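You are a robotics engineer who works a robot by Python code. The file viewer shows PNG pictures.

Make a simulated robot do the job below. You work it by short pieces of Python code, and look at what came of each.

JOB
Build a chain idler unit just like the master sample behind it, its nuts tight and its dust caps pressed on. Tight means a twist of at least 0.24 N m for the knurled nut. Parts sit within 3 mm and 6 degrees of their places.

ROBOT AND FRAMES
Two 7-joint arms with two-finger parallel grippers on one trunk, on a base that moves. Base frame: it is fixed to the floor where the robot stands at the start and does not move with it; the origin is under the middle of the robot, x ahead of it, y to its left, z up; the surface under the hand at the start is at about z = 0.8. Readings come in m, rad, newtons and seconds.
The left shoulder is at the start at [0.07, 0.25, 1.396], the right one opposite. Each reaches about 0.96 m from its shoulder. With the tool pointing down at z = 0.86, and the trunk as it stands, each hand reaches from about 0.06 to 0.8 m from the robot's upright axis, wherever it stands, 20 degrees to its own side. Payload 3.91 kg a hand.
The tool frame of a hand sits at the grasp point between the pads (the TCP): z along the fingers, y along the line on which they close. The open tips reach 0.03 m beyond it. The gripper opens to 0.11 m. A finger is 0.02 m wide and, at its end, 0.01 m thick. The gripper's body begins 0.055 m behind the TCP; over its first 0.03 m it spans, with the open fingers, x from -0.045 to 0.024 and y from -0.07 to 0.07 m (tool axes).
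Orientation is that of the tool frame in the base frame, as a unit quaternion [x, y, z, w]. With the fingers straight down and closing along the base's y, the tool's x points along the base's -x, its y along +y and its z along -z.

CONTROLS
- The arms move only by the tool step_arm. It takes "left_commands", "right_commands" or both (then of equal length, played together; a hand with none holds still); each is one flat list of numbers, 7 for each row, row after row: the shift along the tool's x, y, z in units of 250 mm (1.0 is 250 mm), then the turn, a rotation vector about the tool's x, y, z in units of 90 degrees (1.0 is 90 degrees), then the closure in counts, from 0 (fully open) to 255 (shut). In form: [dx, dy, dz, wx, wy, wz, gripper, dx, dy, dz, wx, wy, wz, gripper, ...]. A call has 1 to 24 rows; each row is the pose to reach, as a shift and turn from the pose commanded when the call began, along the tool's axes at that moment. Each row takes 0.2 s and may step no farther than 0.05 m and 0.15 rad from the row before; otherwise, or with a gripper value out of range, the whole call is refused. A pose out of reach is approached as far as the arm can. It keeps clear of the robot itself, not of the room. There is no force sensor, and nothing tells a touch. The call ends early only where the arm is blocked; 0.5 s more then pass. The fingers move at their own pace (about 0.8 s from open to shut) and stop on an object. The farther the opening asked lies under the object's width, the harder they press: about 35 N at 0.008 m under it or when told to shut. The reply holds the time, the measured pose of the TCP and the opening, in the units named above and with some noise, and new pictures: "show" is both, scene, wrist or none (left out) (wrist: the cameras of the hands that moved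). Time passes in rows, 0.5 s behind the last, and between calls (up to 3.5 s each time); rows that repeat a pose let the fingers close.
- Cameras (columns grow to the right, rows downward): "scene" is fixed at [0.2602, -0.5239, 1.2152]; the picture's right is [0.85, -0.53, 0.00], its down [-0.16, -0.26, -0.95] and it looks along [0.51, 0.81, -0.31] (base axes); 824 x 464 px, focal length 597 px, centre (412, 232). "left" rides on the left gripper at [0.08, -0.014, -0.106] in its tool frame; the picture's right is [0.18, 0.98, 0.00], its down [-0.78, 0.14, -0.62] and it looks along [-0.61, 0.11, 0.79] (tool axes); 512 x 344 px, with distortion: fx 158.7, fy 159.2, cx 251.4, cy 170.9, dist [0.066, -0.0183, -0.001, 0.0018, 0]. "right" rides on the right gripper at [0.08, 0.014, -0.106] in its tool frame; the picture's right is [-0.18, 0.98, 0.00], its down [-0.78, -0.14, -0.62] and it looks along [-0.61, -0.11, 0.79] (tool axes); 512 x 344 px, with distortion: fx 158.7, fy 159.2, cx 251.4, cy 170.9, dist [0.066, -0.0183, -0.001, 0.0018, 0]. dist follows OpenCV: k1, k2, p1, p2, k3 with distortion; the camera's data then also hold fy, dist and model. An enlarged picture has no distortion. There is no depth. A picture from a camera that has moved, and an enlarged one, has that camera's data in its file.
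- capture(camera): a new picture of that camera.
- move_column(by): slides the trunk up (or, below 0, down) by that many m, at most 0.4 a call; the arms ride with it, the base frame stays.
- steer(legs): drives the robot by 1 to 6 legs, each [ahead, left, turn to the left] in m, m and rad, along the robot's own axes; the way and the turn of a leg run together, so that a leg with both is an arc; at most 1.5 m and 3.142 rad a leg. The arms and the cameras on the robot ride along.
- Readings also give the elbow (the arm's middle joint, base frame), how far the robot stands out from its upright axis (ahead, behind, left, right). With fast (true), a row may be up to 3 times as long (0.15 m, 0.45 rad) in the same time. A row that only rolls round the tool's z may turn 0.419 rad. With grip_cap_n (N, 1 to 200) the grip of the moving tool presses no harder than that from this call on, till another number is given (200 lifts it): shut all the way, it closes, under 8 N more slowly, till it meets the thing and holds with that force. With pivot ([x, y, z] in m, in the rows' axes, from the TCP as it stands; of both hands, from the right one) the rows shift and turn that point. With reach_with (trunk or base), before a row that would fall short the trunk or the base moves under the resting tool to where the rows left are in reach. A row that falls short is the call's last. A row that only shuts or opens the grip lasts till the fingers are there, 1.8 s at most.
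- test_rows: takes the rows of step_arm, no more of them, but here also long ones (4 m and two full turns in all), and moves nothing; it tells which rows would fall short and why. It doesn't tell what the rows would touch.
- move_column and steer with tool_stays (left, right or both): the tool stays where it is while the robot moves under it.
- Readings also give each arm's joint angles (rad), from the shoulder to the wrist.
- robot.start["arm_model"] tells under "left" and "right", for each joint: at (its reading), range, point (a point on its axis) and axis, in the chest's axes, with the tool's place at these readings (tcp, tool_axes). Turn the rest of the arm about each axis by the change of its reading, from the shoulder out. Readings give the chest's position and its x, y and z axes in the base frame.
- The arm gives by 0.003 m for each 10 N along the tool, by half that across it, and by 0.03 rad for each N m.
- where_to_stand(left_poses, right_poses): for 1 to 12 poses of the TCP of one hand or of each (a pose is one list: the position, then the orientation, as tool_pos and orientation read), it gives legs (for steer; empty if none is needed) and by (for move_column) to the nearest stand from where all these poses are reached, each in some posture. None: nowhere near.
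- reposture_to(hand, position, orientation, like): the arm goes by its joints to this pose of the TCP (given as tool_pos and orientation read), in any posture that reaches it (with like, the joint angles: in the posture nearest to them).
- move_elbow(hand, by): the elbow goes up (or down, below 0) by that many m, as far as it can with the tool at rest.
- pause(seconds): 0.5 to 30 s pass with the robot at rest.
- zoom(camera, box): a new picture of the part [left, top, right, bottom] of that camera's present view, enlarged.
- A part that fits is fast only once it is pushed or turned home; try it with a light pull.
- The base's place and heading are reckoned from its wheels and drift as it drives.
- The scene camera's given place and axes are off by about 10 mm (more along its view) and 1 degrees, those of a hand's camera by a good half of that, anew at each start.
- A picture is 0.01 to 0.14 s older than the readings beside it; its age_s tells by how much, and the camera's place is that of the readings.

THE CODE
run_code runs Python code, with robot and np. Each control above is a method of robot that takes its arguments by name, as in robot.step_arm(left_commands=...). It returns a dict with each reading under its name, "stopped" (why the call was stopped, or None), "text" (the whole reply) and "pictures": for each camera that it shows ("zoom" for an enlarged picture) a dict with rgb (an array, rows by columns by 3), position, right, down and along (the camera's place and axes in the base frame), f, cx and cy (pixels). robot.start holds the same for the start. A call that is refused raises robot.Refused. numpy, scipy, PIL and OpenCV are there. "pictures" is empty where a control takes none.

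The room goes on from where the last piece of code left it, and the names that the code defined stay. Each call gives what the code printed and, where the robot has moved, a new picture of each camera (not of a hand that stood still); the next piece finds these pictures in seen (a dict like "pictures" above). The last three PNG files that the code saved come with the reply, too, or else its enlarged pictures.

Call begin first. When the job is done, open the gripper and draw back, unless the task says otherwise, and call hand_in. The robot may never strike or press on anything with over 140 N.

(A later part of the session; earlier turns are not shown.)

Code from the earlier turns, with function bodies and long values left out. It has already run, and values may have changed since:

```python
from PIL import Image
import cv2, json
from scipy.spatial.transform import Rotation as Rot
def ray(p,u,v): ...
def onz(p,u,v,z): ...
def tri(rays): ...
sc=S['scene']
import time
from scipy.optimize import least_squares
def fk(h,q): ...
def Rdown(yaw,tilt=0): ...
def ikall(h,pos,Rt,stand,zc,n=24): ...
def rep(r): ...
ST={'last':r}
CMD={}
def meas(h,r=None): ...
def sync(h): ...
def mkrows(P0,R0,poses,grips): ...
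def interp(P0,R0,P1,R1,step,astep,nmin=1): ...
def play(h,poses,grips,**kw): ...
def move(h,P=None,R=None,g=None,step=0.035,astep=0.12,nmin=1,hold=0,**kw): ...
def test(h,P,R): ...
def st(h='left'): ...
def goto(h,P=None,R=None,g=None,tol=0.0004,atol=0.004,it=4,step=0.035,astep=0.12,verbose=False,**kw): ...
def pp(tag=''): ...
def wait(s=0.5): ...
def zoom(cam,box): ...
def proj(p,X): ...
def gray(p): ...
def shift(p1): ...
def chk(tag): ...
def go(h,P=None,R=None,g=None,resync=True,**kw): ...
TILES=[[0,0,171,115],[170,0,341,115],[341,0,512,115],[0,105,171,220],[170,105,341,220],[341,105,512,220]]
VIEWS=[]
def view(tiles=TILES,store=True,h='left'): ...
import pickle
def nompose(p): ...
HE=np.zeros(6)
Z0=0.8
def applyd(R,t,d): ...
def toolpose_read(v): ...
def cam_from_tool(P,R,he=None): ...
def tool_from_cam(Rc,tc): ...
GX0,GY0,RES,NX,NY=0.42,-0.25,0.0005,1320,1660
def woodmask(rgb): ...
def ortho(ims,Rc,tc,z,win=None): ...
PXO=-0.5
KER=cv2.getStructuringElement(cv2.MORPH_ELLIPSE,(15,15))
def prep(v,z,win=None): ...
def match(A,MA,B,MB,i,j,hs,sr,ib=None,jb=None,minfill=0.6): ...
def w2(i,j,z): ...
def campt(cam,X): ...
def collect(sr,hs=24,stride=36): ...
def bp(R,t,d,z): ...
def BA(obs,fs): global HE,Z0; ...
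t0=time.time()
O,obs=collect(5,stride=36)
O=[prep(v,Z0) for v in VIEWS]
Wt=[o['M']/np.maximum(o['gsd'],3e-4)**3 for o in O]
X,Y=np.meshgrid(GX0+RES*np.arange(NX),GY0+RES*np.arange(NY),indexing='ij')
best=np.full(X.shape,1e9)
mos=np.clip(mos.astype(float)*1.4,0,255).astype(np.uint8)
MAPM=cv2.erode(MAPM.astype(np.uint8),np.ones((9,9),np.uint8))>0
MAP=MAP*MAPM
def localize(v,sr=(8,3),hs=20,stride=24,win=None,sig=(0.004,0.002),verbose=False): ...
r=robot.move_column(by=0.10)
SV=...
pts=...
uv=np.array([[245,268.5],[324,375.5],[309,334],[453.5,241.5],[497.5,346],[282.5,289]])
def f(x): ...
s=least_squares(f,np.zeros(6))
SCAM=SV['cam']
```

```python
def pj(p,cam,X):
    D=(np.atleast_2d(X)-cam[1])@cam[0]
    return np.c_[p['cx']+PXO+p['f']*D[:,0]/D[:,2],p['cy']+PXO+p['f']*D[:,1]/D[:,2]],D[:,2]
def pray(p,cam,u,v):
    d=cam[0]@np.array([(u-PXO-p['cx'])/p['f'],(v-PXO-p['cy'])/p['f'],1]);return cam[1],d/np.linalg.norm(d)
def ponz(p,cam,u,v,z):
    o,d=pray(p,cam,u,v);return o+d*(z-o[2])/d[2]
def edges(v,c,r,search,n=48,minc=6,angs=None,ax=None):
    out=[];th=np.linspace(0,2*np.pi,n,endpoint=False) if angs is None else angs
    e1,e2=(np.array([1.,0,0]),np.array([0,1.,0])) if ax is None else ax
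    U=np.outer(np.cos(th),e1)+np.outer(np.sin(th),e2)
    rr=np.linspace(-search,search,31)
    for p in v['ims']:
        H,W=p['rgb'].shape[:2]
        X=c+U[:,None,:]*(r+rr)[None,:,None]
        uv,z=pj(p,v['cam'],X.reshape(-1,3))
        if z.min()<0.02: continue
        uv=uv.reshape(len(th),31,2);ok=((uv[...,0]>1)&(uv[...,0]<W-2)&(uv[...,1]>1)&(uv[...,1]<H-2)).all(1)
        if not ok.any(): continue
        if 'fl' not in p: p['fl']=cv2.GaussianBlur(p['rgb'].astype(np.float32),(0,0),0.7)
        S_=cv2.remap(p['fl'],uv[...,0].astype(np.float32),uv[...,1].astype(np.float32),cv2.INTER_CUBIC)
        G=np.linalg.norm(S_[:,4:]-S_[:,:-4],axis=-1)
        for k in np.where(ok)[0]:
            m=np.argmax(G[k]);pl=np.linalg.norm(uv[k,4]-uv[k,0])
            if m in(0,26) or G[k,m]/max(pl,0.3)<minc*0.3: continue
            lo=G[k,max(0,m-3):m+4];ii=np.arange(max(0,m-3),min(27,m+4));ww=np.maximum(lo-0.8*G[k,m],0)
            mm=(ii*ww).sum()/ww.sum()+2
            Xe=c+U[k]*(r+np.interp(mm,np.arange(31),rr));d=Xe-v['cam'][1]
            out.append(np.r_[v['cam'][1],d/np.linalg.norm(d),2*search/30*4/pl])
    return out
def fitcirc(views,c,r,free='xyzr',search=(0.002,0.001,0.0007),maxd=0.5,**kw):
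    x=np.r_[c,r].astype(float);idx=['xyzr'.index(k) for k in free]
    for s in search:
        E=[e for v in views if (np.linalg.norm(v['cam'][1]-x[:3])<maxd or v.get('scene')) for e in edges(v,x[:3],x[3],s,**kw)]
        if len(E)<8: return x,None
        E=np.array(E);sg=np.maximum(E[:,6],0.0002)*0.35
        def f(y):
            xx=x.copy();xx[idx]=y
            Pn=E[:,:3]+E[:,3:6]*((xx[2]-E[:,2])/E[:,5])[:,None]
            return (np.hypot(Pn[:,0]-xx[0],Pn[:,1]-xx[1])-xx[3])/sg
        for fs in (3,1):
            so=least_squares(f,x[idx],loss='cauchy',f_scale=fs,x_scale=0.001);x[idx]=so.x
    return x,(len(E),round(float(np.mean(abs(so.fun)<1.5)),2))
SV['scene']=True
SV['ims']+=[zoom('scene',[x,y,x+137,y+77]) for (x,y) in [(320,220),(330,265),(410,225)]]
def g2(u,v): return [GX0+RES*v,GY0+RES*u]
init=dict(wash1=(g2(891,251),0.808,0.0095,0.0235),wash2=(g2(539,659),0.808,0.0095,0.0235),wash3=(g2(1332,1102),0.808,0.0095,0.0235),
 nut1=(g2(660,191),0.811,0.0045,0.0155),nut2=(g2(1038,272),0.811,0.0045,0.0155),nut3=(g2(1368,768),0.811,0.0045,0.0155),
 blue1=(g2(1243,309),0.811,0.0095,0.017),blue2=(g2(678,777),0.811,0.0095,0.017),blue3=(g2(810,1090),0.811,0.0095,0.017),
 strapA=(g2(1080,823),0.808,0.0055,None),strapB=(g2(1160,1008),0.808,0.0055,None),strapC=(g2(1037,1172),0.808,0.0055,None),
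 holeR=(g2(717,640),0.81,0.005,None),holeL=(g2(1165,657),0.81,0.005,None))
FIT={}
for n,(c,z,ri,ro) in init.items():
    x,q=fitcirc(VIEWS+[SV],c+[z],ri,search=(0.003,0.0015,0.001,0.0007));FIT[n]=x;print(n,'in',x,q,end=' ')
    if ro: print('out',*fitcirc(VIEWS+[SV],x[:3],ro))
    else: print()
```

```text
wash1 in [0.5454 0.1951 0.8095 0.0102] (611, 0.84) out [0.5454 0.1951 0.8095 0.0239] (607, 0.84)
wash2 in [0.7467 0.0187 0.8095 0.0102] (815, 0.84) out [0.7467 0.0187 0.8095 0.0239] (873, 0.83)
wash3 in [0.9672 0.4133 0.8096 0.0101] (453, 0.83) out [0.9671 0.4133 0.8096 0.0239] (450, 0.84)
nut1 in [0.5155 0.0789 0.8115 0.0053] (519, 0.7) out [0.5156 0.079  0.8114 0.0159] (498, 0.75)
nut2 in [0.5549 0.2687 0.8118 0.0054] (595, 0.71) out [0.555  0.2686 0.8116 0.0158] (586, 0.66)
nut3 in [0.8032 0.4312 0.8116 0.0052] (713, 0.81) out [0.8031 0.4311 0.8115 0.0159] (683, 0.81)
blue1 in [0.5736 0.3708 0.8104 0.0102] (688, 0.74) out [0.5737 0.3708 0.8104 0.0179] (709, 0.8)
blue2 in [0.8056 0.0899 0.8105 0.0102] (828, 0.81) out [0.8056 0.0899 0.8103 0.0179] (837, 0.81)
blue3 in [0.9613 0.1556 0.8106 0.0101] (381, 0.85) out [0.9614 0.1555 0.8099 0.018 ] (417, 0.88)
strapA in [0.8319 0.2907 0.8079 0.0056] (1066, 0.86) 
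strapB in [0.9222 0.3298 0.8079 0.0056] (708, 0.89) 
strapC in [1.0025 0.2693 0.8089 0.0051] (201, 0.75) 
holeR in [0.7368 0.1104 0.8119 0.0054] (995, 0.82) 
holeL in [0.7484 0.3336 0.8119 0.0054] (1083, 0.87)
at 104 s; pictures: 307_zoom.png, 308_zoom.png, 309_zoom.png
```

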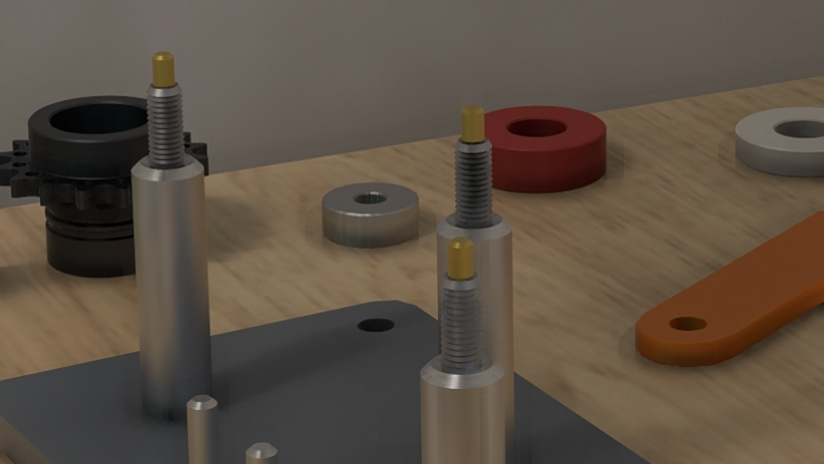

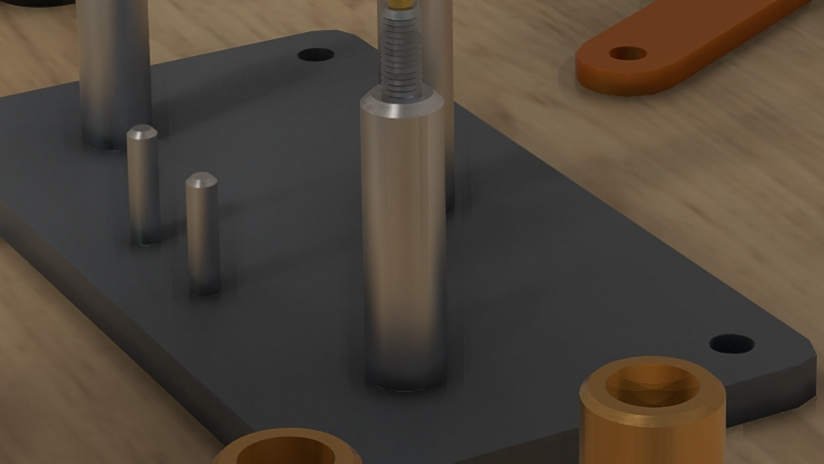

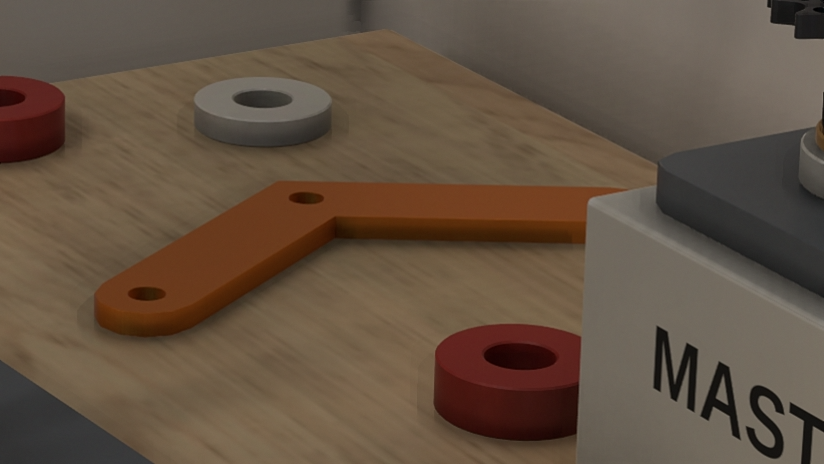

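```python
from scipy.ndimage import label,center_of_mass
pA=SV['ims'][7];pB=SV['ims'][8]
# rough posts
POST0={}
for n,(u,v),(mu,mv) in [('P1',(460,243),(790,487)),('P2',(163,55),(1125,503)),('P3',(472,110),(948,593))]:
    c=np.array(g2(mu,mv));o,d=pray(pA,SCAM,u,v);t=((c-o[:2])@d[:2])/(d[:2]@d[:2]);POST0[n]=o+d*t;print(n,o+d*t,c)
def sideview(p,cam,c,w,z0,z1,sc_=8000,grid=True):
    c=np.array(c[:2]);f=c-cam[1][:2];f/=np.linalg.norm(f);e=np.array([f[1],-f[0],0])
    s=np.arange(-w,w,1/sc_);zs=np.arange(z1,z0,-1/sc_)
    X=np.r_[c,0]+s[None,:,None]*e+zs[:,None,None]*np.array([0,0,1.])
    uv,_=pj(p,cam,X.reshape(-1,3));uv=uv.reshape(len(zs),len(s),2).astype(np.float32)
    im=cv2.remap(p['rgb'],uv[...,0],uv[...,1],cv2.INTER_CUBIC)
    im=(255*(im/255.)**0.7).astype(np.uint8)
    if grid:
        for k in range(int(np.ceil(z0*1000)),int(z1*1000)+1):
            i=int(round((z1-k/1000)*sc_));L=14 if k%5==0 else 6
            cv2.line(im,(0,i),(L,i),(0,255,255),1);cv2.line(im,(im.shape[1]-L,i),(im.shape[1],i),(0,255,255),1)
            if k%5==0: cv2.putText(im,str(k),(16,i+4),0,0.4,(0,255,255),1)
        for k in range(-int(w*1000),int(w*1000)+1):
            j=int(round((k/1000+w)*sc_));L=14 if k%5==0 else 6
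            cv2.line(im,(j,0),(j,L),(0,255,255) if k else (255,0,0),1);cv2.line(im,(j,im.shape[0]-L),(j,im.shape[0]),(0,255,255) if k else (255,0,0),1)
    return im
def szoom(X,wpx=137):
    p=dict(f=596.6,cx=412,cy=232);uv,_=pj(p,SCAM,X);u,v=uv[0];h=wpx*464/824
    u=np.clip(u,wpx/2,824-wpx/2);v=np.clip(v,h/2,464-h/2)
    return zoom('scene',[u-wpx/2,v-h/2,u+wpx/2,v+h/2])
for n,c in POST0.items():
    for z,r_ in [(0.890,0.0095)]:
        x,q=fitcirc(VIEWS+[SV],[c[0],c[1],z],r_,search=(0.003,0.002,0.001,0.0007));FIT[n]=x;print(n,x,q)
ims=[sideview(szoom([*FIT[n][:2],0.868],190),SCAM,FIT[n],0.022,0.80,0.935) for n in POST0]
Image.fromarray(np.hstack(ims)).save('a.png')
```

```text
P1 [0.6637 0.1449 0.9143] [0.6635 0.145 ]
P2 [0.6714 0.3125 0.9155] [0.6715 0.3125]
P3 [0.7162 0.2242 0.9156] [0.7165 0.224 ]
P1 [0.6623 0.1439 0.89   0.0097] (589, 0.44)
P2 [0.671  0.3116 0.8894 0.0097] (491, 0.45)
P3 [0.7156 0.2246 0.8902 0.0095] (565, 0.43)
at 104 s; pictures: a.png
```

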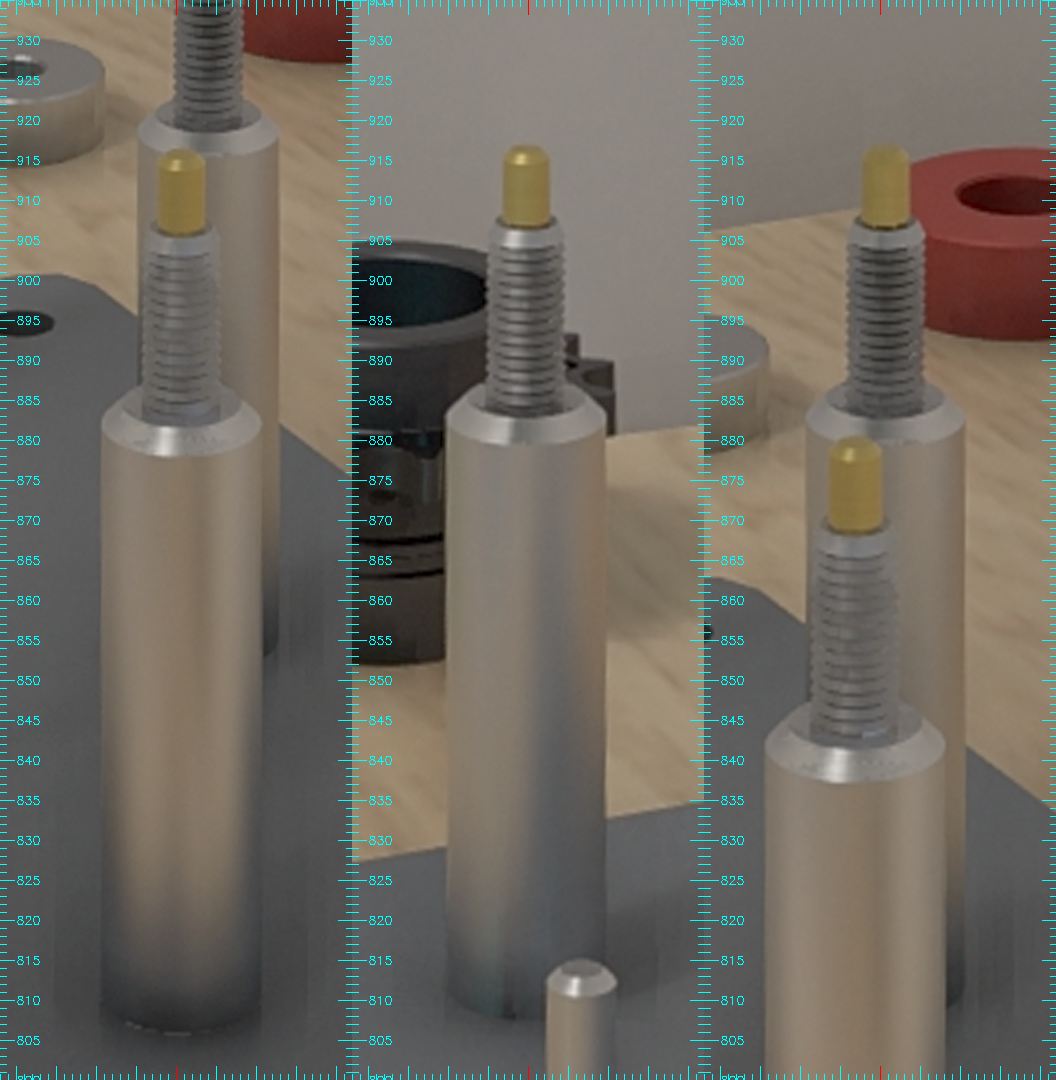

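```python
for n in POST0:
    x,q=fitcirc(VIEWS+[SV],[*FIT[n][:2],0.8825],0.01,free='xyz',search=(0.002,0.001,0.0007));FIT[n]=x;print(n,x,q)
    print('   tip',*fitcirc(VIEWS+[SV],[*x[:2],0.915],0.003,free='xyz',search=(0.0015,0.001,0.0007)))
init=dict(bush1=(g2(441,192),0.86,0.0102),bush2=(g2(606,317),0.86,0.0102),bush3=(g2(576,483),0.86,0.0102),
 spr1=(g2(420,400),0.85,0.016),spr2=(g2(282,658),0.85,0.016),spr3=(g2(1418,601),0.85,0.016),
 cap1=(g2(1523,272),0.812,0.0075),cap2=(g2(1487,466),0.812,0.0075),cap3=(g2(428,765),0.812,0.0075),
 pinR=(g2(918,456),0.843,0.004),pinL=(g2(993,459),0.843,0.004))
ims=[]
for n,(c,z,r_) in init.items():
    if n in('bush1','spr1','cap3','pinR'):
        ims.append(sideview(szoom([*c,0.83],160),SCAM,c,0.04 if n=='spr1' else 0.024,0.79,0.875))
Image.fromarray(np.hstack(ims)).save('a.png')
```

```text
P1 [0.6615 0.1414 0.8832 0.01  ] (893, 0.78)
   tip [0.6615 0.1413 0.9157 0.003 ] (819, 0.69)
P2 [0.6702 0.3107 0.8832 0.01  ] (814, 0.78)
   tip [0.6702 0.3107 0.9157 0.003 ] (854, 0.75)
P3 [0.7156 0.2234 0.8832 0.01  ] (922, 0.8)
   tip [0.7156 0.2235 0.9157 0.003 ] (801, 0.69)
at 104 s; pictures: a.png
```

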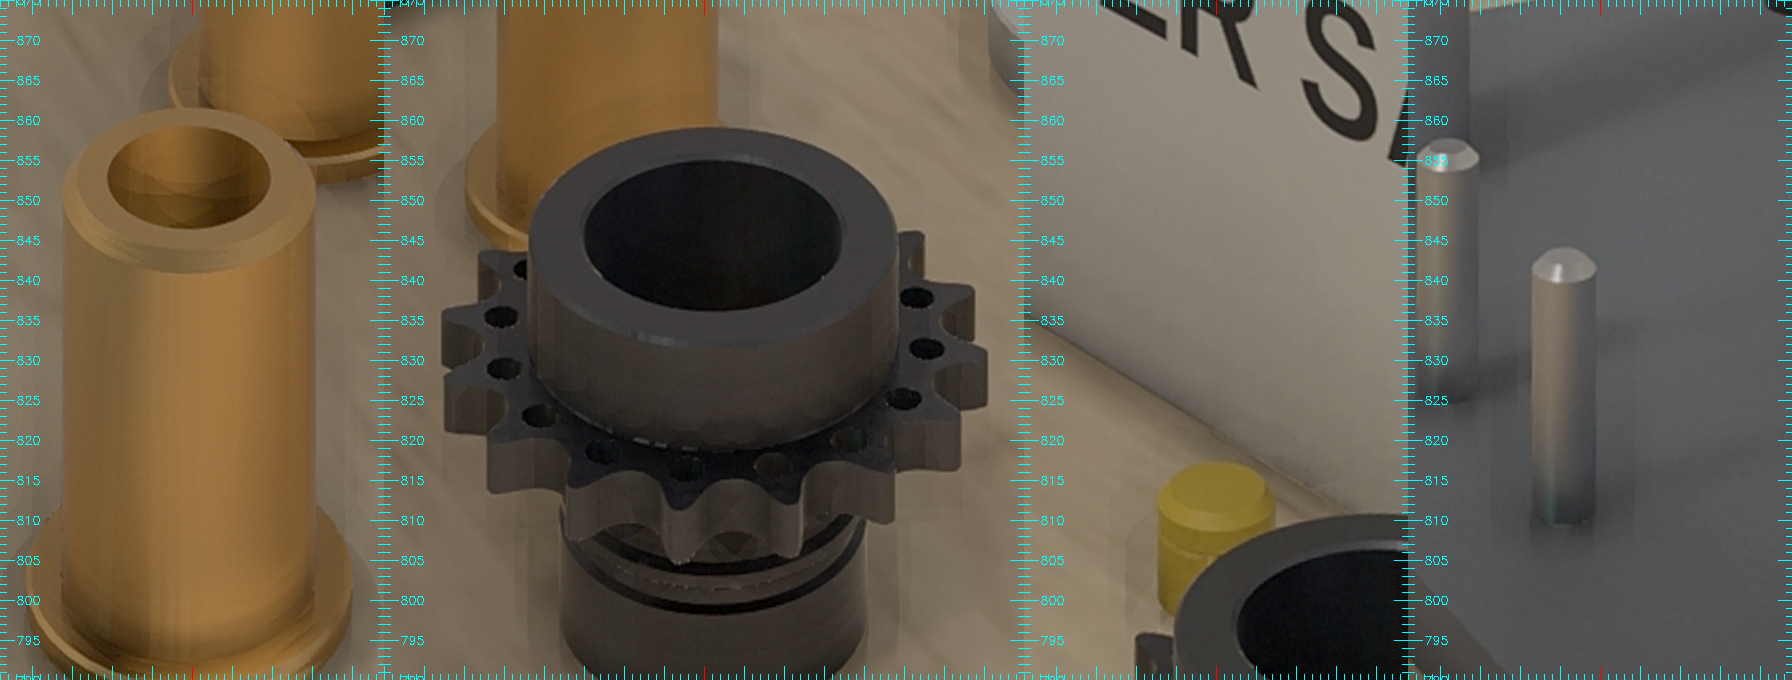

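```python
init=dict(bush1=(g2(441,192),0.853,0.0102),bush2=(g2(606,317),0.853,0.0102),bush3=(g2(576,483),0.853,0.0102),
 spr1=(g2(420,400),0.846,0.0163),spr2=(g2(282,658),0.846,0.0163),spr3=(g2(1418,601),0.846,0.0163),
 cap1=(g2(1521,272),0.8125,0.0074),cap2=(g2(1487,466),0.8125,0.0074),cap3=(g2(428,765),0.8125,0.0074),
 pinR=([0.646,0.206],0.842,0.004),pinL=([0.648,0.242],0.842,0.004))
for n,(c,z,r_) in init.items():
    x,q=fitcirc(VIEWS+[SV],c+[z],r_,free='xy',search=(0.004,0.003,0.002))
    x,q=fitcirc(VIEWS+[SV],x[:3],r_,search=(0.0015,0.001,0.0007));FIT[n]=x;print(n,x,q)
# green holes
pG=szoom([0.62,0.45,0.83]);SV['ims'].append(pG)
Image.fromarray(pG['rgb']).save('a.png')
v=VIEWS[7]
o=ortho(v['ims'],*v['cam'],0.855,(300,560,1280,1560))[0]
Image.fromarray(np.clip(o*1.5,0,255).astype(np.uint8)).resize((840,780),Image.BICUBIC).save('b.png')
```

```text
bush1 [ 0.5156 -0.0293  0.8529  0.0102] (437, 0.85)
bush2 [0.5781 0.0528 0.8529 0.0101] (616, 0.87)
bush3 [0.6609 0.0378 0.8529 0.0101] (757, 0.88)
spr1 [ 0.6192 -0.0428  0.8474  0.0161] (639, 0.71)
spr2 [ 0.7471 -0.1105  0.8475  0.016 ] (461, 0.8)
spr3 [0.7203 0.4583 0.8475 0.016 ] (744, 0.77)
cap1 [0.5564 0.5111 0.8124 0.0074] (478, 0.76)
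cap2 [0.6533 0.4916 0.8121 0.0074] (464, 0.77)
cap3 [ 0.8028 -0.0358  0.8123  0.0074] (572, 0.79)
pinR [0.643  0.2093 0.8424 0.004 ] (949, 0.81)
pinL [0.6448 0.2451 0.8424 0.004 ] (936, 0.81)
at 104 s; pictures: a.png, b.png
```

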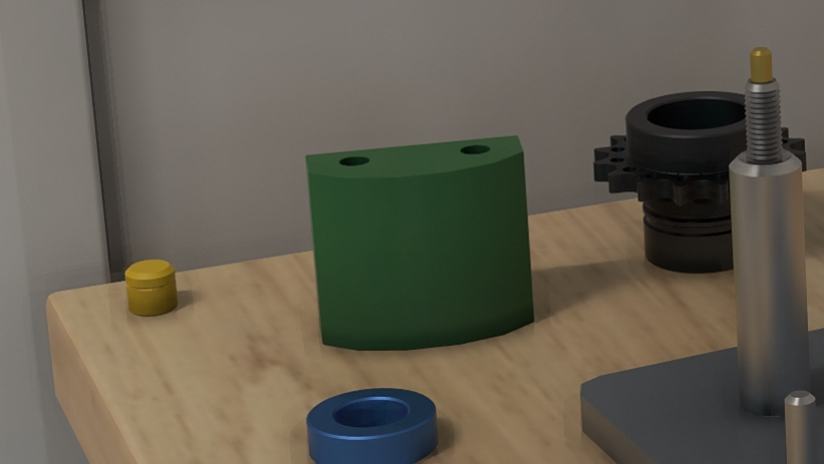

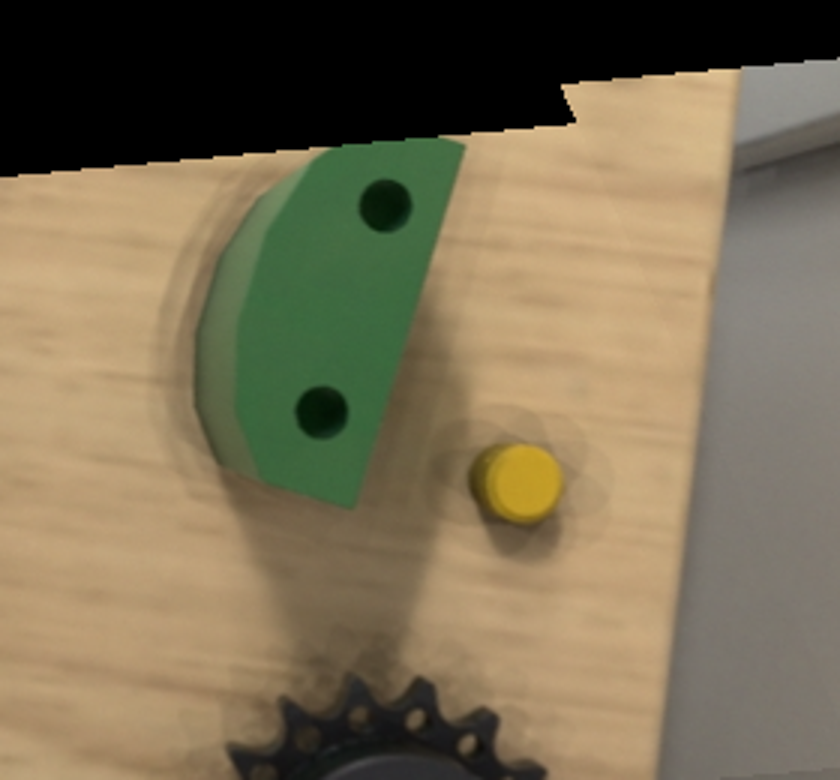

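```python
for n,(u,v_) in dict(gA=(385,205),gB=(321,412)).items():
    c=[GX0+RES*(300+v_/3),GY0+RES*(1280+u/3),0.855]
    x,q=fitcirc(VIEWS+[SV],c,0.0043,search=(0.002,0.0015,0.001,0.0007));FIT[n]=x;print(n,x,q)
def go(h,P=None,R=None,g=None,resync=True,chk=0.008,**kw):
    if resync: sync(h)
    r=move(h,P,R,g,hold=1,**kw)
    e=np.linalg.norm(meas(h)[0]-CMD[h][0])
    if e>chk:
        print('FELL SHORT',e,r['text'][-400:]);sync(h);raise RuntimeError('short')
    if h=='left' and (r['left_elbow'][1]>0.495 or r['left_elbow'][2]<1.1): print('!! elbow',r['left_elbow'])
    return r
go('left',[0.74,0.15,1.12],Rdown(-10));st()
go('left',[0.87,-0.03,1.12],Rdown(-6,-12));st()
vm=view(store=False);vm['cam']=cam_from_tool(*toolpose_read(vm))
localize(vm,verbose=True)
pm=zoom('left',[150,80,350,215]);Image.fromarray(pm['rgb']).resize((1024,692),Image.BICUBIC).save('a.png')
```

```text
gA [0.6043 0.4538 0.8558 0.0043] (866, 0.82)
gB [0.6386 0.4433 0.8557 0.0043] (796, 0.86)
left t 105.8 pos [0.7405 0.1507 1.1204] err mm [0.5 0.7 0.4] rot err [-0.003 -0.006 -0.006] w 0.1101 q [0.183, 1.761, -0.466, 2.117, 1.585, -1.229, 0.894] elb [0.551, 0.4519, 1.4335] chest z 1.3645
left t 107.9 pos [ 0.8693 -0.0315  1.1206] err mm [-0.7 -1.5  0.6] rot err [ 0.005 -0.001  0.002] w 0.1101 q [1.075, 0.941, -0.96, 1.456, 1.426, -1.859, 0.927] elb [0.6887, 0.2628, 1.2576] chest z 1.3652
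(690, 0.59, array([0.17, 0.3 , 0.04, 0.14, 0.1 , 0.06]), array([ 2.1, -0.5, -0.3,  0.2, -1.5, -0.5]))
at 108 s; pictures: scene, left, a.png
```

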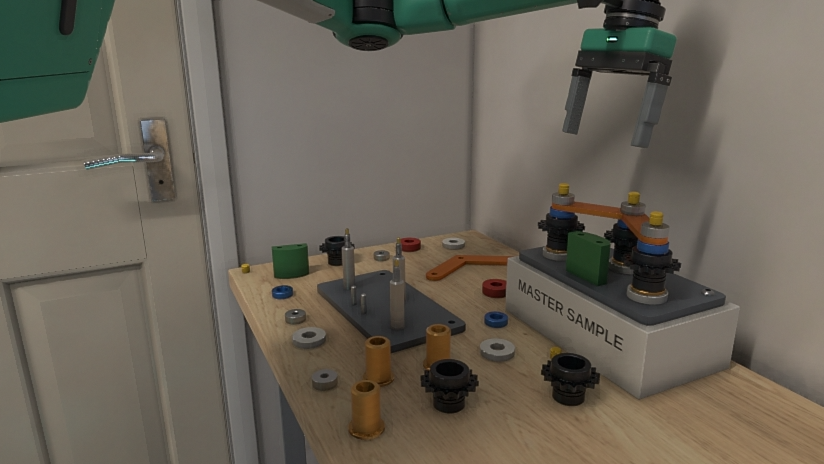

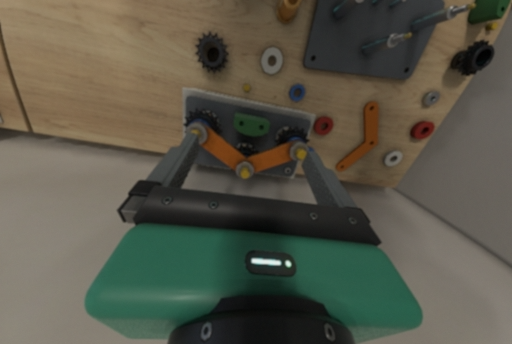

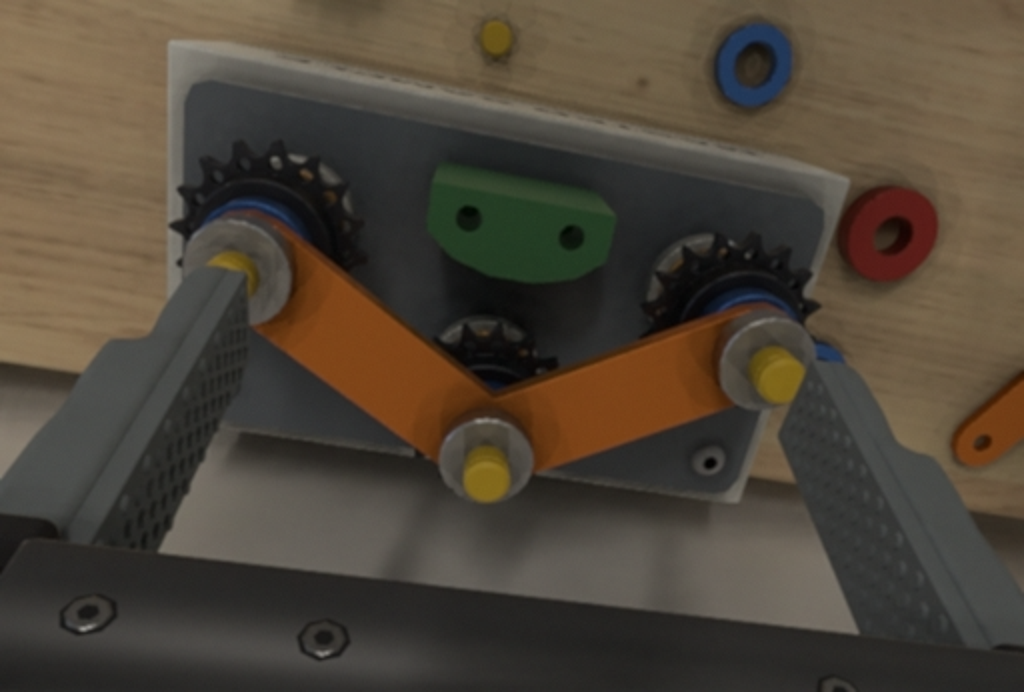

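```python
sc0=dict(f=596.6,cx=412,cy=232)
MS={}
vm['ims'].append(pm)
for n,(u,v_),(su,sv) in [('M1',(222/2,280/2),(656.5,214)),('M2',(776/2,378/2),(564,185.5)),('M3',(485/2,477/2),(633,194.5))]:
    X,e=tri([pray(pm,vm['cam'],u,v_),pray(sc0,SCAM,su,sv)]);MS[n]=X;print(n,X,e)
SM=dict(cam=SCAM,scene=True,ims=[szoom(MS[n]-[0,0,0.055],170) for n in MS])
ims=[]
for k,n in enumerate(MS):
    x,q=fitcirc([vm,SM],MS[n]-[0,0,0.001],0.0074,free='xyz',search=(0.003,0.0015,0.001,0.0007));print(x,q);MS[n]=x[:3]
    ims.append(sideview(SM['ims'][k],SCAM,x,0.04,MS['M1'][2]-0.125,MS['M1'][2]+0.008))
Image.fromarray(np.hstack(ims)).save('a.png')
```

```text
M1 [ 0.8715 -0.1147  1.0098] [np.float64(0.0005071350980066118), np.float64(0.0005071350980067368)]
M2 [0.8929 0.0526 1.0092] [np.float64(0.00016923836619923564), np.float64(0.0001692383661991777)]
M3 [ 0.9315 -0.0362  1.009 ] [np.float64(0.00030325126894151455), np.float64(0.000303251268941693)]
[ 0.8712 -0.1151  1.0085  0.0074] (103, 0.5)
[0.8944 0.0551 1.0072 0.0074] (147, 0.66)
[ 0.9339 -0.0358  1.0072  0.0074] (156, 0.58)
at 108 s; pictures: a.png
```

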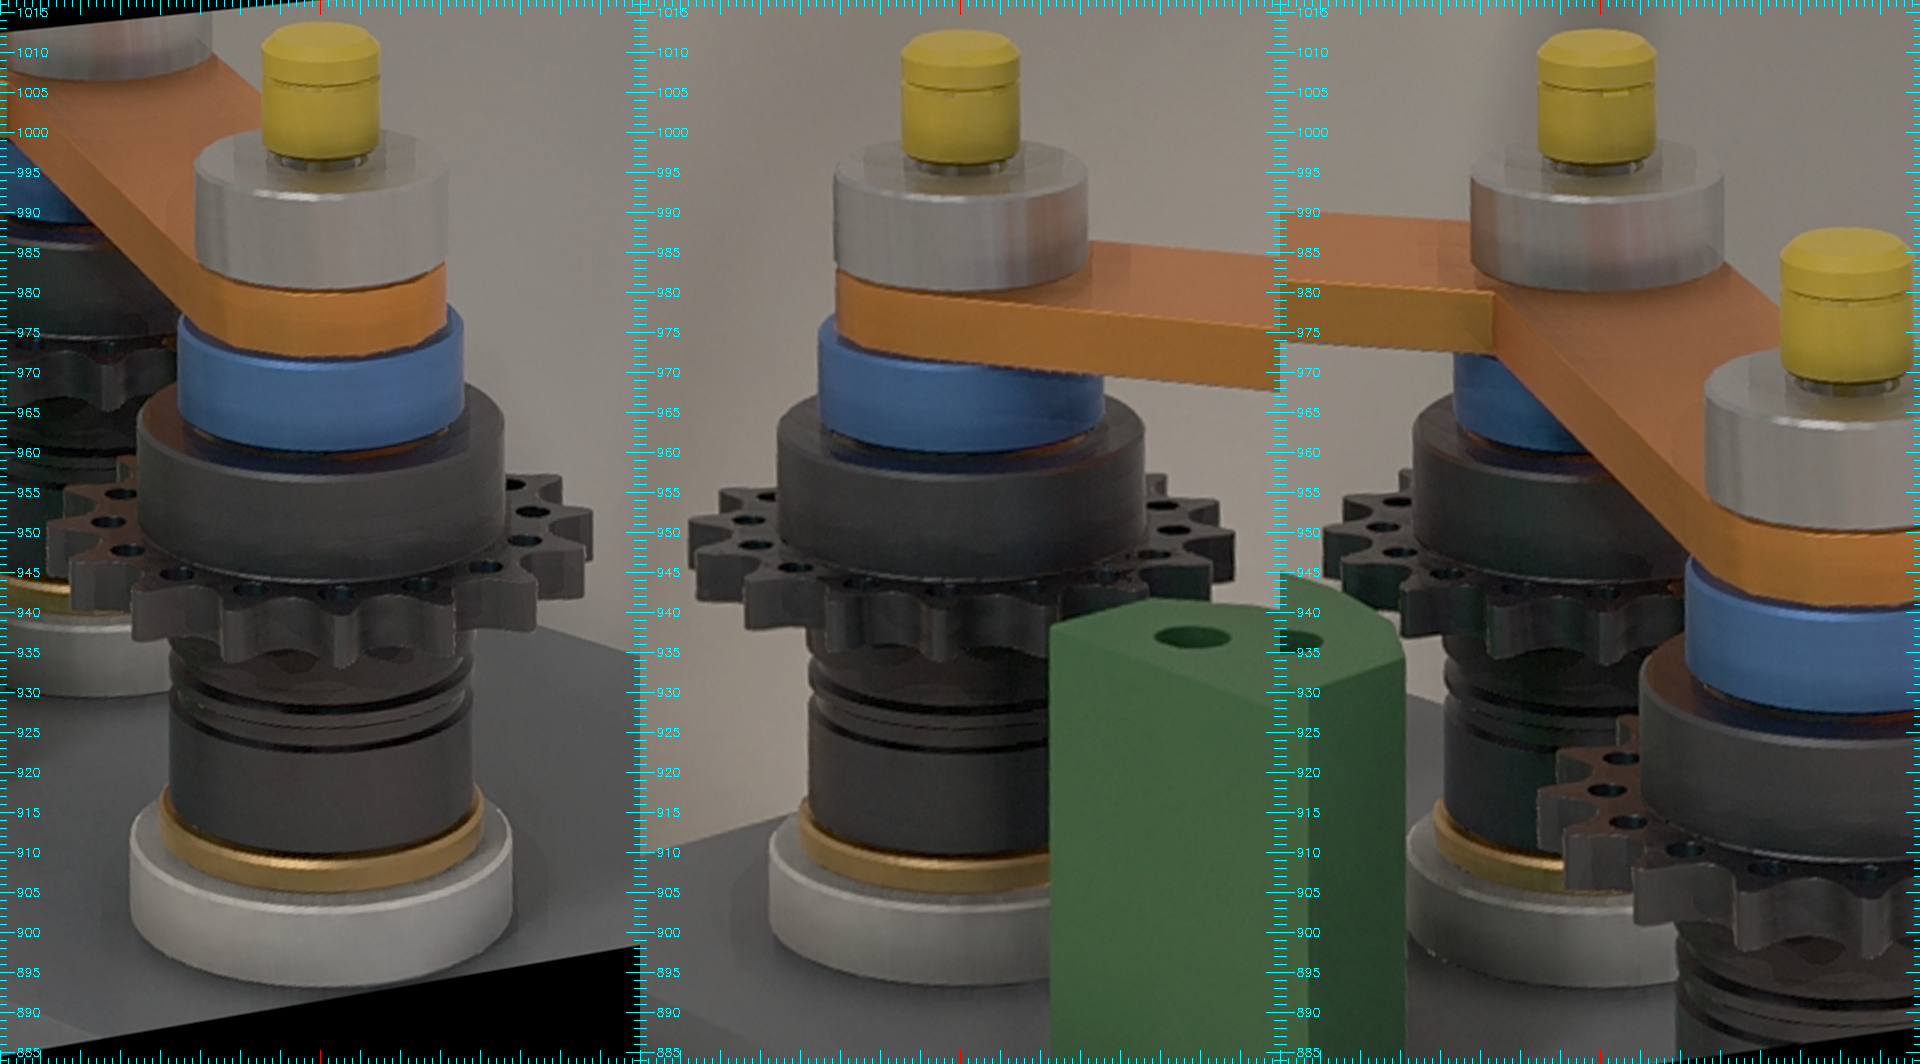

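```python
def G(w): return float(np.clip(255*(1-w/0.11),0,255))
def winfor(cam,rad=0.22):
    t=cam[1];a=cam[0][:,2];c=t[:2]+0.3*(t[2]-Z0)*a[:2]/max(0.5,-a[2])
    rad=max(rad,1.4*(t[2]-Z0))
    return (int(max(0,(c[0]-rad-GX0)/RES)),int(min(NX,(c[0]+rad-GX0)/RES)),int(max(0,(c[1]-rad-GY0)/RES)),int(min(NY,(c[1]+rad-GY0)/RES)))
def look(extra=(),verbose=True,pause=True):
    if pause: wait(0.5)
    v=dict(ims=[zoom('left',b) for b in list(TILES)+list(extra)],tool=meas('left'),w=ST['last']['left_grip_width'])
    P1,R1=toolpose_read(v);P2,R2=v['tool'];v['read']=((P1+P2)/2,R1);v['cam']=cam_from_tool(*v['read'])
    allims=v['ims'];v['ims']=allims[:6]
    localize(v,sr=(7,3),win=winfor(v['cam']),sig=(0.002,0.001));v['ims']=allims
    v['T']=tool_from_cam(*v['cam'])
    if verbose: print('  look',v['loc'],'T',v['T'][0],'w',v['w'])
    return v
def draw(p,cam,curves,scale=2,gamma=0.75):
    im=(255*(p['rgb']/255.)**gamma).astype(np.uint8)
    im=cv2.resize(im,None,fx=scale,fy=scale,interpolation=cv2.INTER_CUBIC)
    for X,col in curves:
        uv,_=pj(p,cam,np.array(X));uv=(uv+0.5)*scale-0.5
        for a in uv: cv2.circle(im,(int(round(a[0]*16)),int(round(a[1]*16))),14,col,-1,cv2.LINE_AA,4)
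    return im
def circ(c,r,ax=None,n=40):
    th=np.linspace(0,2*np.pi,n,endpoint=False);e1,e2=(np.array([1.,0,0]),np.array([0,1.,0])) if ax is None else ax
    return np.array(c)+r*(np.outer(np.cos(th),e1)+np.outer(np.sin(th),e2))
def seg(a,b,n=10): return np.linspace(a,b,n)
def save(im,n='a.png'): Image.fromarray(im).save(n)
def fingers(T,w):
    P,R=T;out=[]
    for s in(-1,1):
        y=s*w/2
        pts=np.vstack([seg([-.01,y,-0.02],[-.01,y,0.03]),seg([-.01,y,0.03],[.01,y,0.03]),seg([.01,y,0.03],[.01,y,-0.02]),seg([.01,y,0.03],[.01,y+s*0.01,0.03],4),seg([-.01,y,0.03],[-.01,y+s*0.01,0.03],4),seg([-.01,y+s*0.01,0.03],[.01,y+s*0.01,0.03])])
        out.append((P+pts@R.T,(255,0,0)))
    return out
go('left',[0.74,0.05,1.10],Rdown(-5),g=G(0.048));st()
go('left',[0.64,0.05,0.96],Rdown(-5));st()
v=look(extra=[[200,120,300,187]])
print('err',(v['T'][0]-CMD['left'][0])*1000,Rot.from_matrix(v['T'][1]@CMD['left'][1].T).as_rotvec()*1000)
ps=szoom(v['T'][0]-[0,0,0.01])
save(draw(ps,SCAM,fingers(v['T'],v['w'])),'a.png');save(draw(v['ims'][6],v['cam'],fingers(v['T'],v['w'])),'b.png')
```

```text
left t 110.1 pos [0.7381 0.0512 1.1015] err mm [-1.9  1.2  1.5] rot err [-0.006  0.    -0.001] w 0.0475 q [0.789, 1.351, -0.904, 2.096, 1.384, -1.552, 1.196] elb [0.6124, 0.4023, 1.3016] chest z 1.3639
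left t 111.7 pos [0.6405 0.0492 0.9598] err mm [ 0.5 -0.8 -0.2] rot err [ 0.004 -0.     0.001] w 0.0475 q [0.539, 1.293, -1.108, 2.203, 1.033, -1.297, 1.426] elb [0.5994, 0.3999, 1.2626] chest z 1.3653
  look (679, 0.52, array([0.08, 0.15, 0.03, 0.04, 0.04, 0.03]), array([ 0.6,  0.3,  2. , -0.2, -0.1, -0.4])) T [0.6403 0.0484 0.9599] w 0.0475
err [ 0.3409 -1.5639 -0.0545] [ 2.9556 -0.2098  0.8332]
at 112 s; pictures: scene, left, a.png, b.png
```

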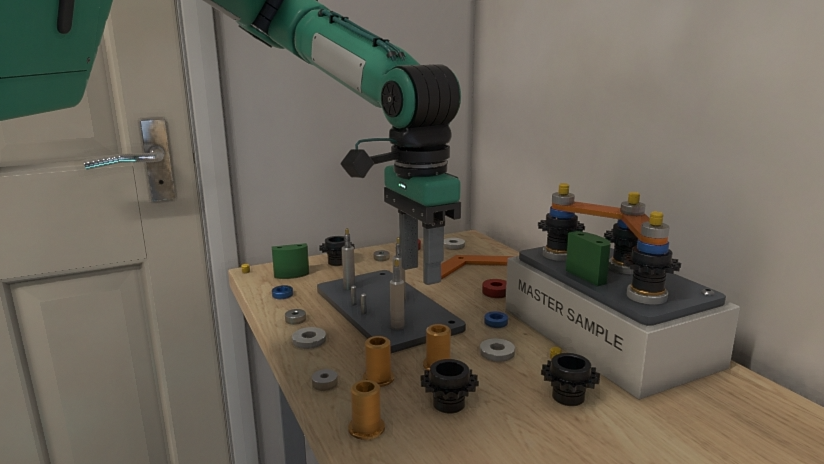

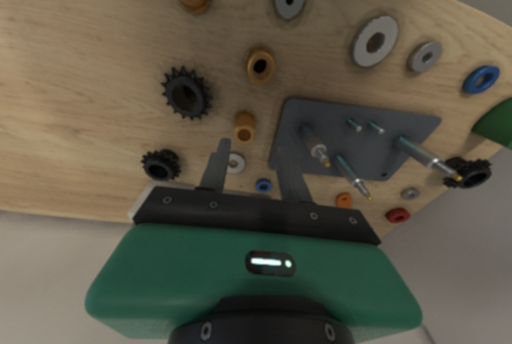

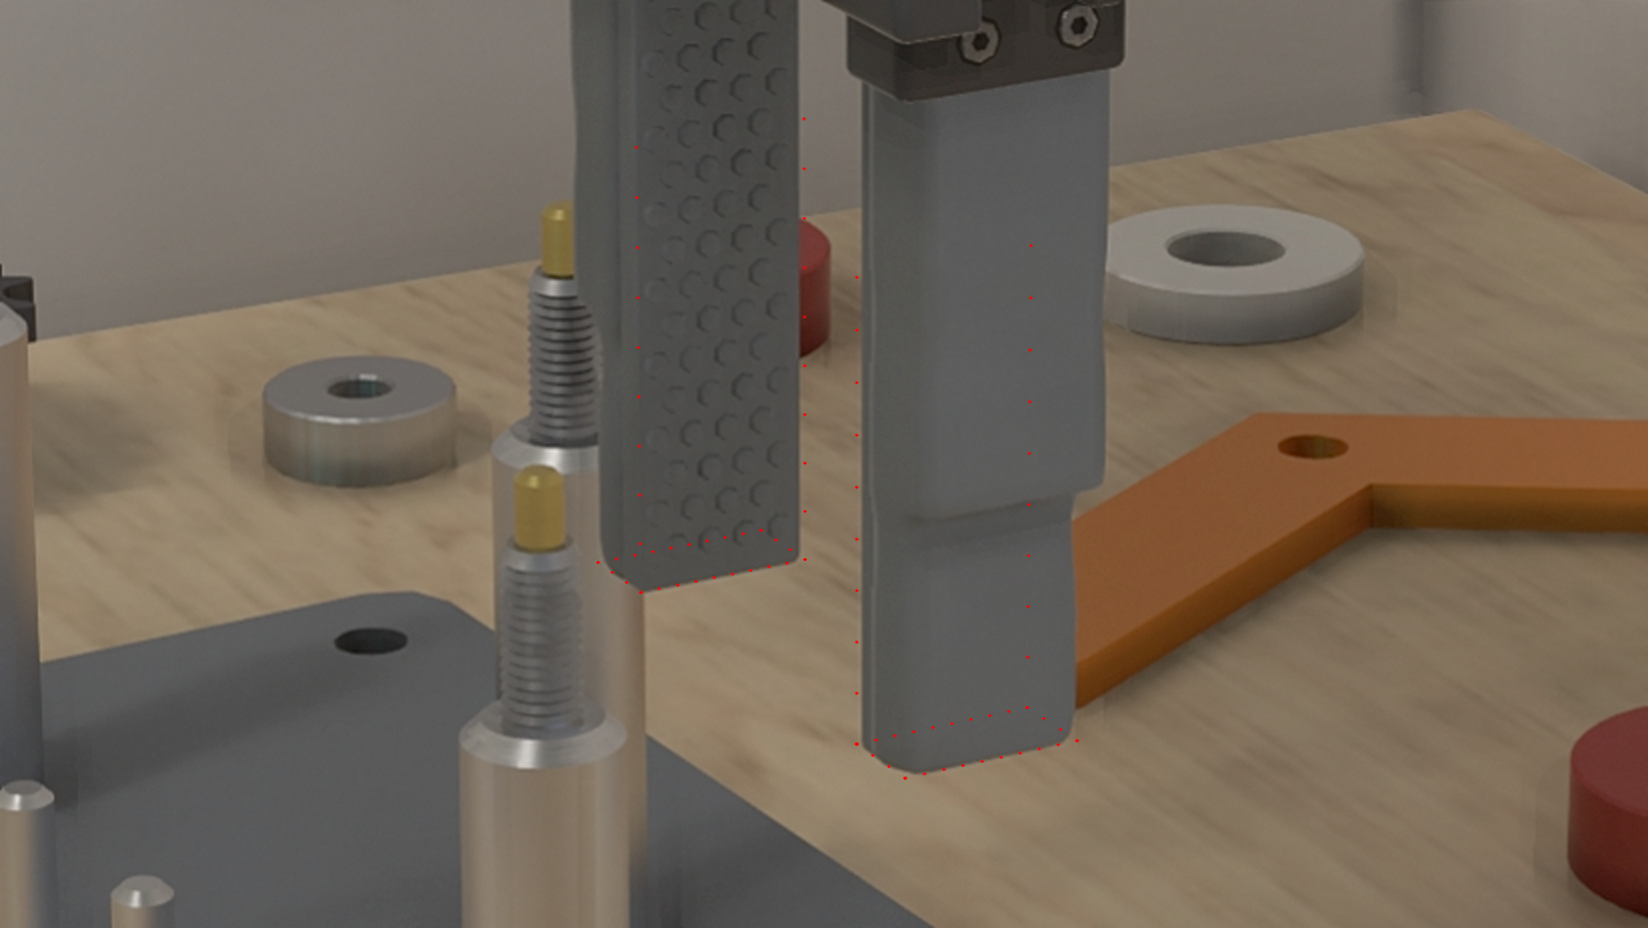

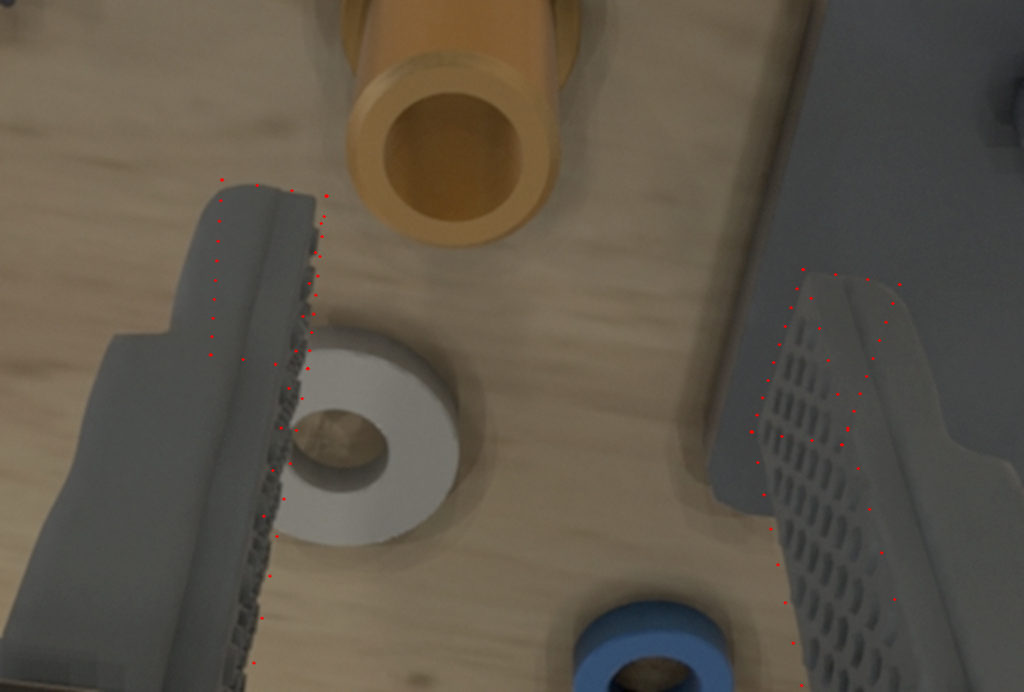

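```python
def perr(T,P,R): return T[0]-P,Rot.from_matrix(T[1]@R.T).as_rotvec()
def servo(P,R,tol=0.0003,atol=0.003,it=4,v=None,pt=np.zeros(3),extra=(),ztol=None,quiet=False):
    # pt: point in the tool frame whose place matters
    P=np.array(P,float)
    for k in range(it+1):
        if v is None: v=look(verbose=False,extra=extra)
        T=v['T'];e=T[0]+T[1]@pt-(P+R@pt);ea=perr(T,P,R)[1]
        if not quiet: print('  servo',k,'e mm',(e*1000).round(2),'rot',(ea*1000).round(1),'n',v['loc'][:2])
        CMD['left']=T
        if (np.linalg.norm(e[:2])<tol and abs(e[2])<(ztol or 1.5*tol) and np.linalg.norm(ea)<atol) or k==it: return v
        if np.linalg.norm(e)>0.012 or np.linalg.norm(ea)>0.06: raise RuntimeError('servo error too large')
        if np.linalg.norm(ea)<atol: move('left',T[0]-e,T[1],hold=1)
        else: move('left',P,R,hold=1)
        v=None
v=servo([0.64,0.05,0.96],Rdown(-5),v=v,tol=0.0002)
for dz in (-0.02,-0.04,0):
    move('left',[0.64,0.05,0.96+dz],Rdown(-5),step=0.01,hold=1)
    v=servo([0.64,0.05,0.96+dz],Rdown(-5),tol=0.0002)
print(test('left',[0.54,0.195,0.95],Rdown(-170,-26)))
for P,yaw in (([0.536,0.195,0.833],180),([0.652,0.141,0.845],180),([0.652,0.141,0.845],-40),([0.725,0.223,0.845],0),([0.68,0.31,0.845],40),([0.96,0.41,0.833],200),([0.74,0.02,0.833],180)):
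    sol=ikall('left',P,Rdown(yaw,-26),(0.1276,-0.0429,-0.588),1.365,n=14)
    print(P,yaw)
    for q,e in sol:
        if e[2]>1.25 and q[1]>0.8: print('   ',q.round(2),e)
```

```text
servo 0 e mm [ 0.34 -1.56 -0.05] rot [ 3.  -0.2  0.8] n (679, 0.52)
  servo 1 e mm [ 0.19 -0.01 -0.86] rot [3.1 0.  0.7] n (684, 0.56)
  servo 2 e mm [0.38 0.17 0.4 ] rot [ 3.  -0.1  0.7] n (683, 0.52)
  servo 3 e mm [-0.94  0.33 -0.45] rot [-8.9 -1.5  0.7] n (682, 0.55)
  servo 4 e mm [ 0.63 -0.03  0.22] rot [3.6 1.9 0.9] n (687, 0.55)
  servo 0 e mm [-0.63  0.28  0.34] rot [3.4 2.1 0.8] n (614, 0.56)
  servo 1 e mm [ 0.1   0.41 -0.23] rot [-1.  -4.2 -8. ] n (619, 0.56)
  servo 2 e mm [ 0.23  0.61 -0.05] rot [-0.5 -3.2  0.9] n (616, 0.58)
  servo 3 e mm [ 0.83 -0.4   0.18] rot [-7.5  2.5  0.8] n (613, 0.57)
  servo 4 e mm [-0.72 -0.01 -0.1 ] rot [5.  6.3 0.8] n (614, 0.56)
  servo 0 e mm [ 0.16  0.34 -0.45] rot [ 0.5 -0.   0.8] n (536, 0.58)
  servo 1 e mm [-0.31 -0.35 -0.21] rot [ 0.4 -0.1  0.8] n (533, 0.57)
  servo 2 e mm [-0.17 -0.06  0.25] rot [ 0.4 -0.1  0.8] n (544, 0.56)
  servo 0 e mm [0.76 0.1  0.91] rot [ 0.6 -0.2  0.8] n (663, 0.55)
  servo 1 e mm [ 0.12 -0.96 -0.31] rot [ 0.6 -0.2  0.9] n (667, 0.54)
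  servo 2 e mm [-0.6  -0.22 -0.11] rot [ 0.6 -0.2  0.8] n (664, 0.54)
  servo 3 e mm [-0.59 -0.23 -0.1 ] rot [ 0.6 -0.2  0.8] n (675, 0.55)
  servo 4 e mm [ 0.51  1.21 -0.29] rot [ 0.6 -0.2  0.8] n (665, 0.54)
every row is in reach
[0.536, 0.195, 0.833] 180
    [ 0.22  1.36 -1.59  2.18 -0.2  -1.08 -0.88] [0.5528 0.4375 1.2654]
    [-0.11  1.35 -1.23  2.18 -0.2  -1.07 -0.97] [0.5297 0.4517 1.2596]
    [-0.38  1.31 -0.92  2.18 -0.19 -1.05 -1.06] [0.5052 0.4641 1.2529]
    [-0.1   1.35 -1.24  2.18 -0.2  -1.07 -0.97] [0.5305 0.4512 1.2598]
    [-0.05  1.35 -1.29  2.18 -0.2  -1.07 -0.95] [0.534  0.4492 1.2607]
    [ 0.23  1.36 -1.61  2.18 -0.2  -1.08 -0.88] [0.5537 0.4368 1.2657]
[0.652, 0.141, 0.845] 180
    [ 0.3   1.32 -1.32  2.06  0.16 -1.   -1.22] [0.5648 0.4242 1.2546]
    [ 0.31  1.32 -1.34  2.06  0.16 -1.   -1.21] [0.5661 0.4235 1.2555]
    [ 0.28  1.32 -1.31  2.06  0.16 -1.   -1.22] [0.5641 0.4246 1.2541]
[0.652, 0.141, 0.845] -40
[0.725, 0.223, 0.845] 0
    [ 0.59  1.29 -1.31  1.43  1.71 -1.21  0.59] [0.5939 0.3999 1.2607]
[0.68, 0.31, 0.845] 40
    [-0.11  1.49 -0.84  1.47 -1.01  0.87 -2.35] [0.5469 0.4537 1.3164]
[0.96, 0.41, 0.833] 200
    [ 1.16  1.17 -2.35  0.87  1.95 -0.25 -2.44] [0.6449 0.3475 1.2866]
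[0.74, 0.02, 0.833] 180
at 132 s; pictures: scene, 477_zoom.png, 478_zoom.png, 479_zoom.png
```

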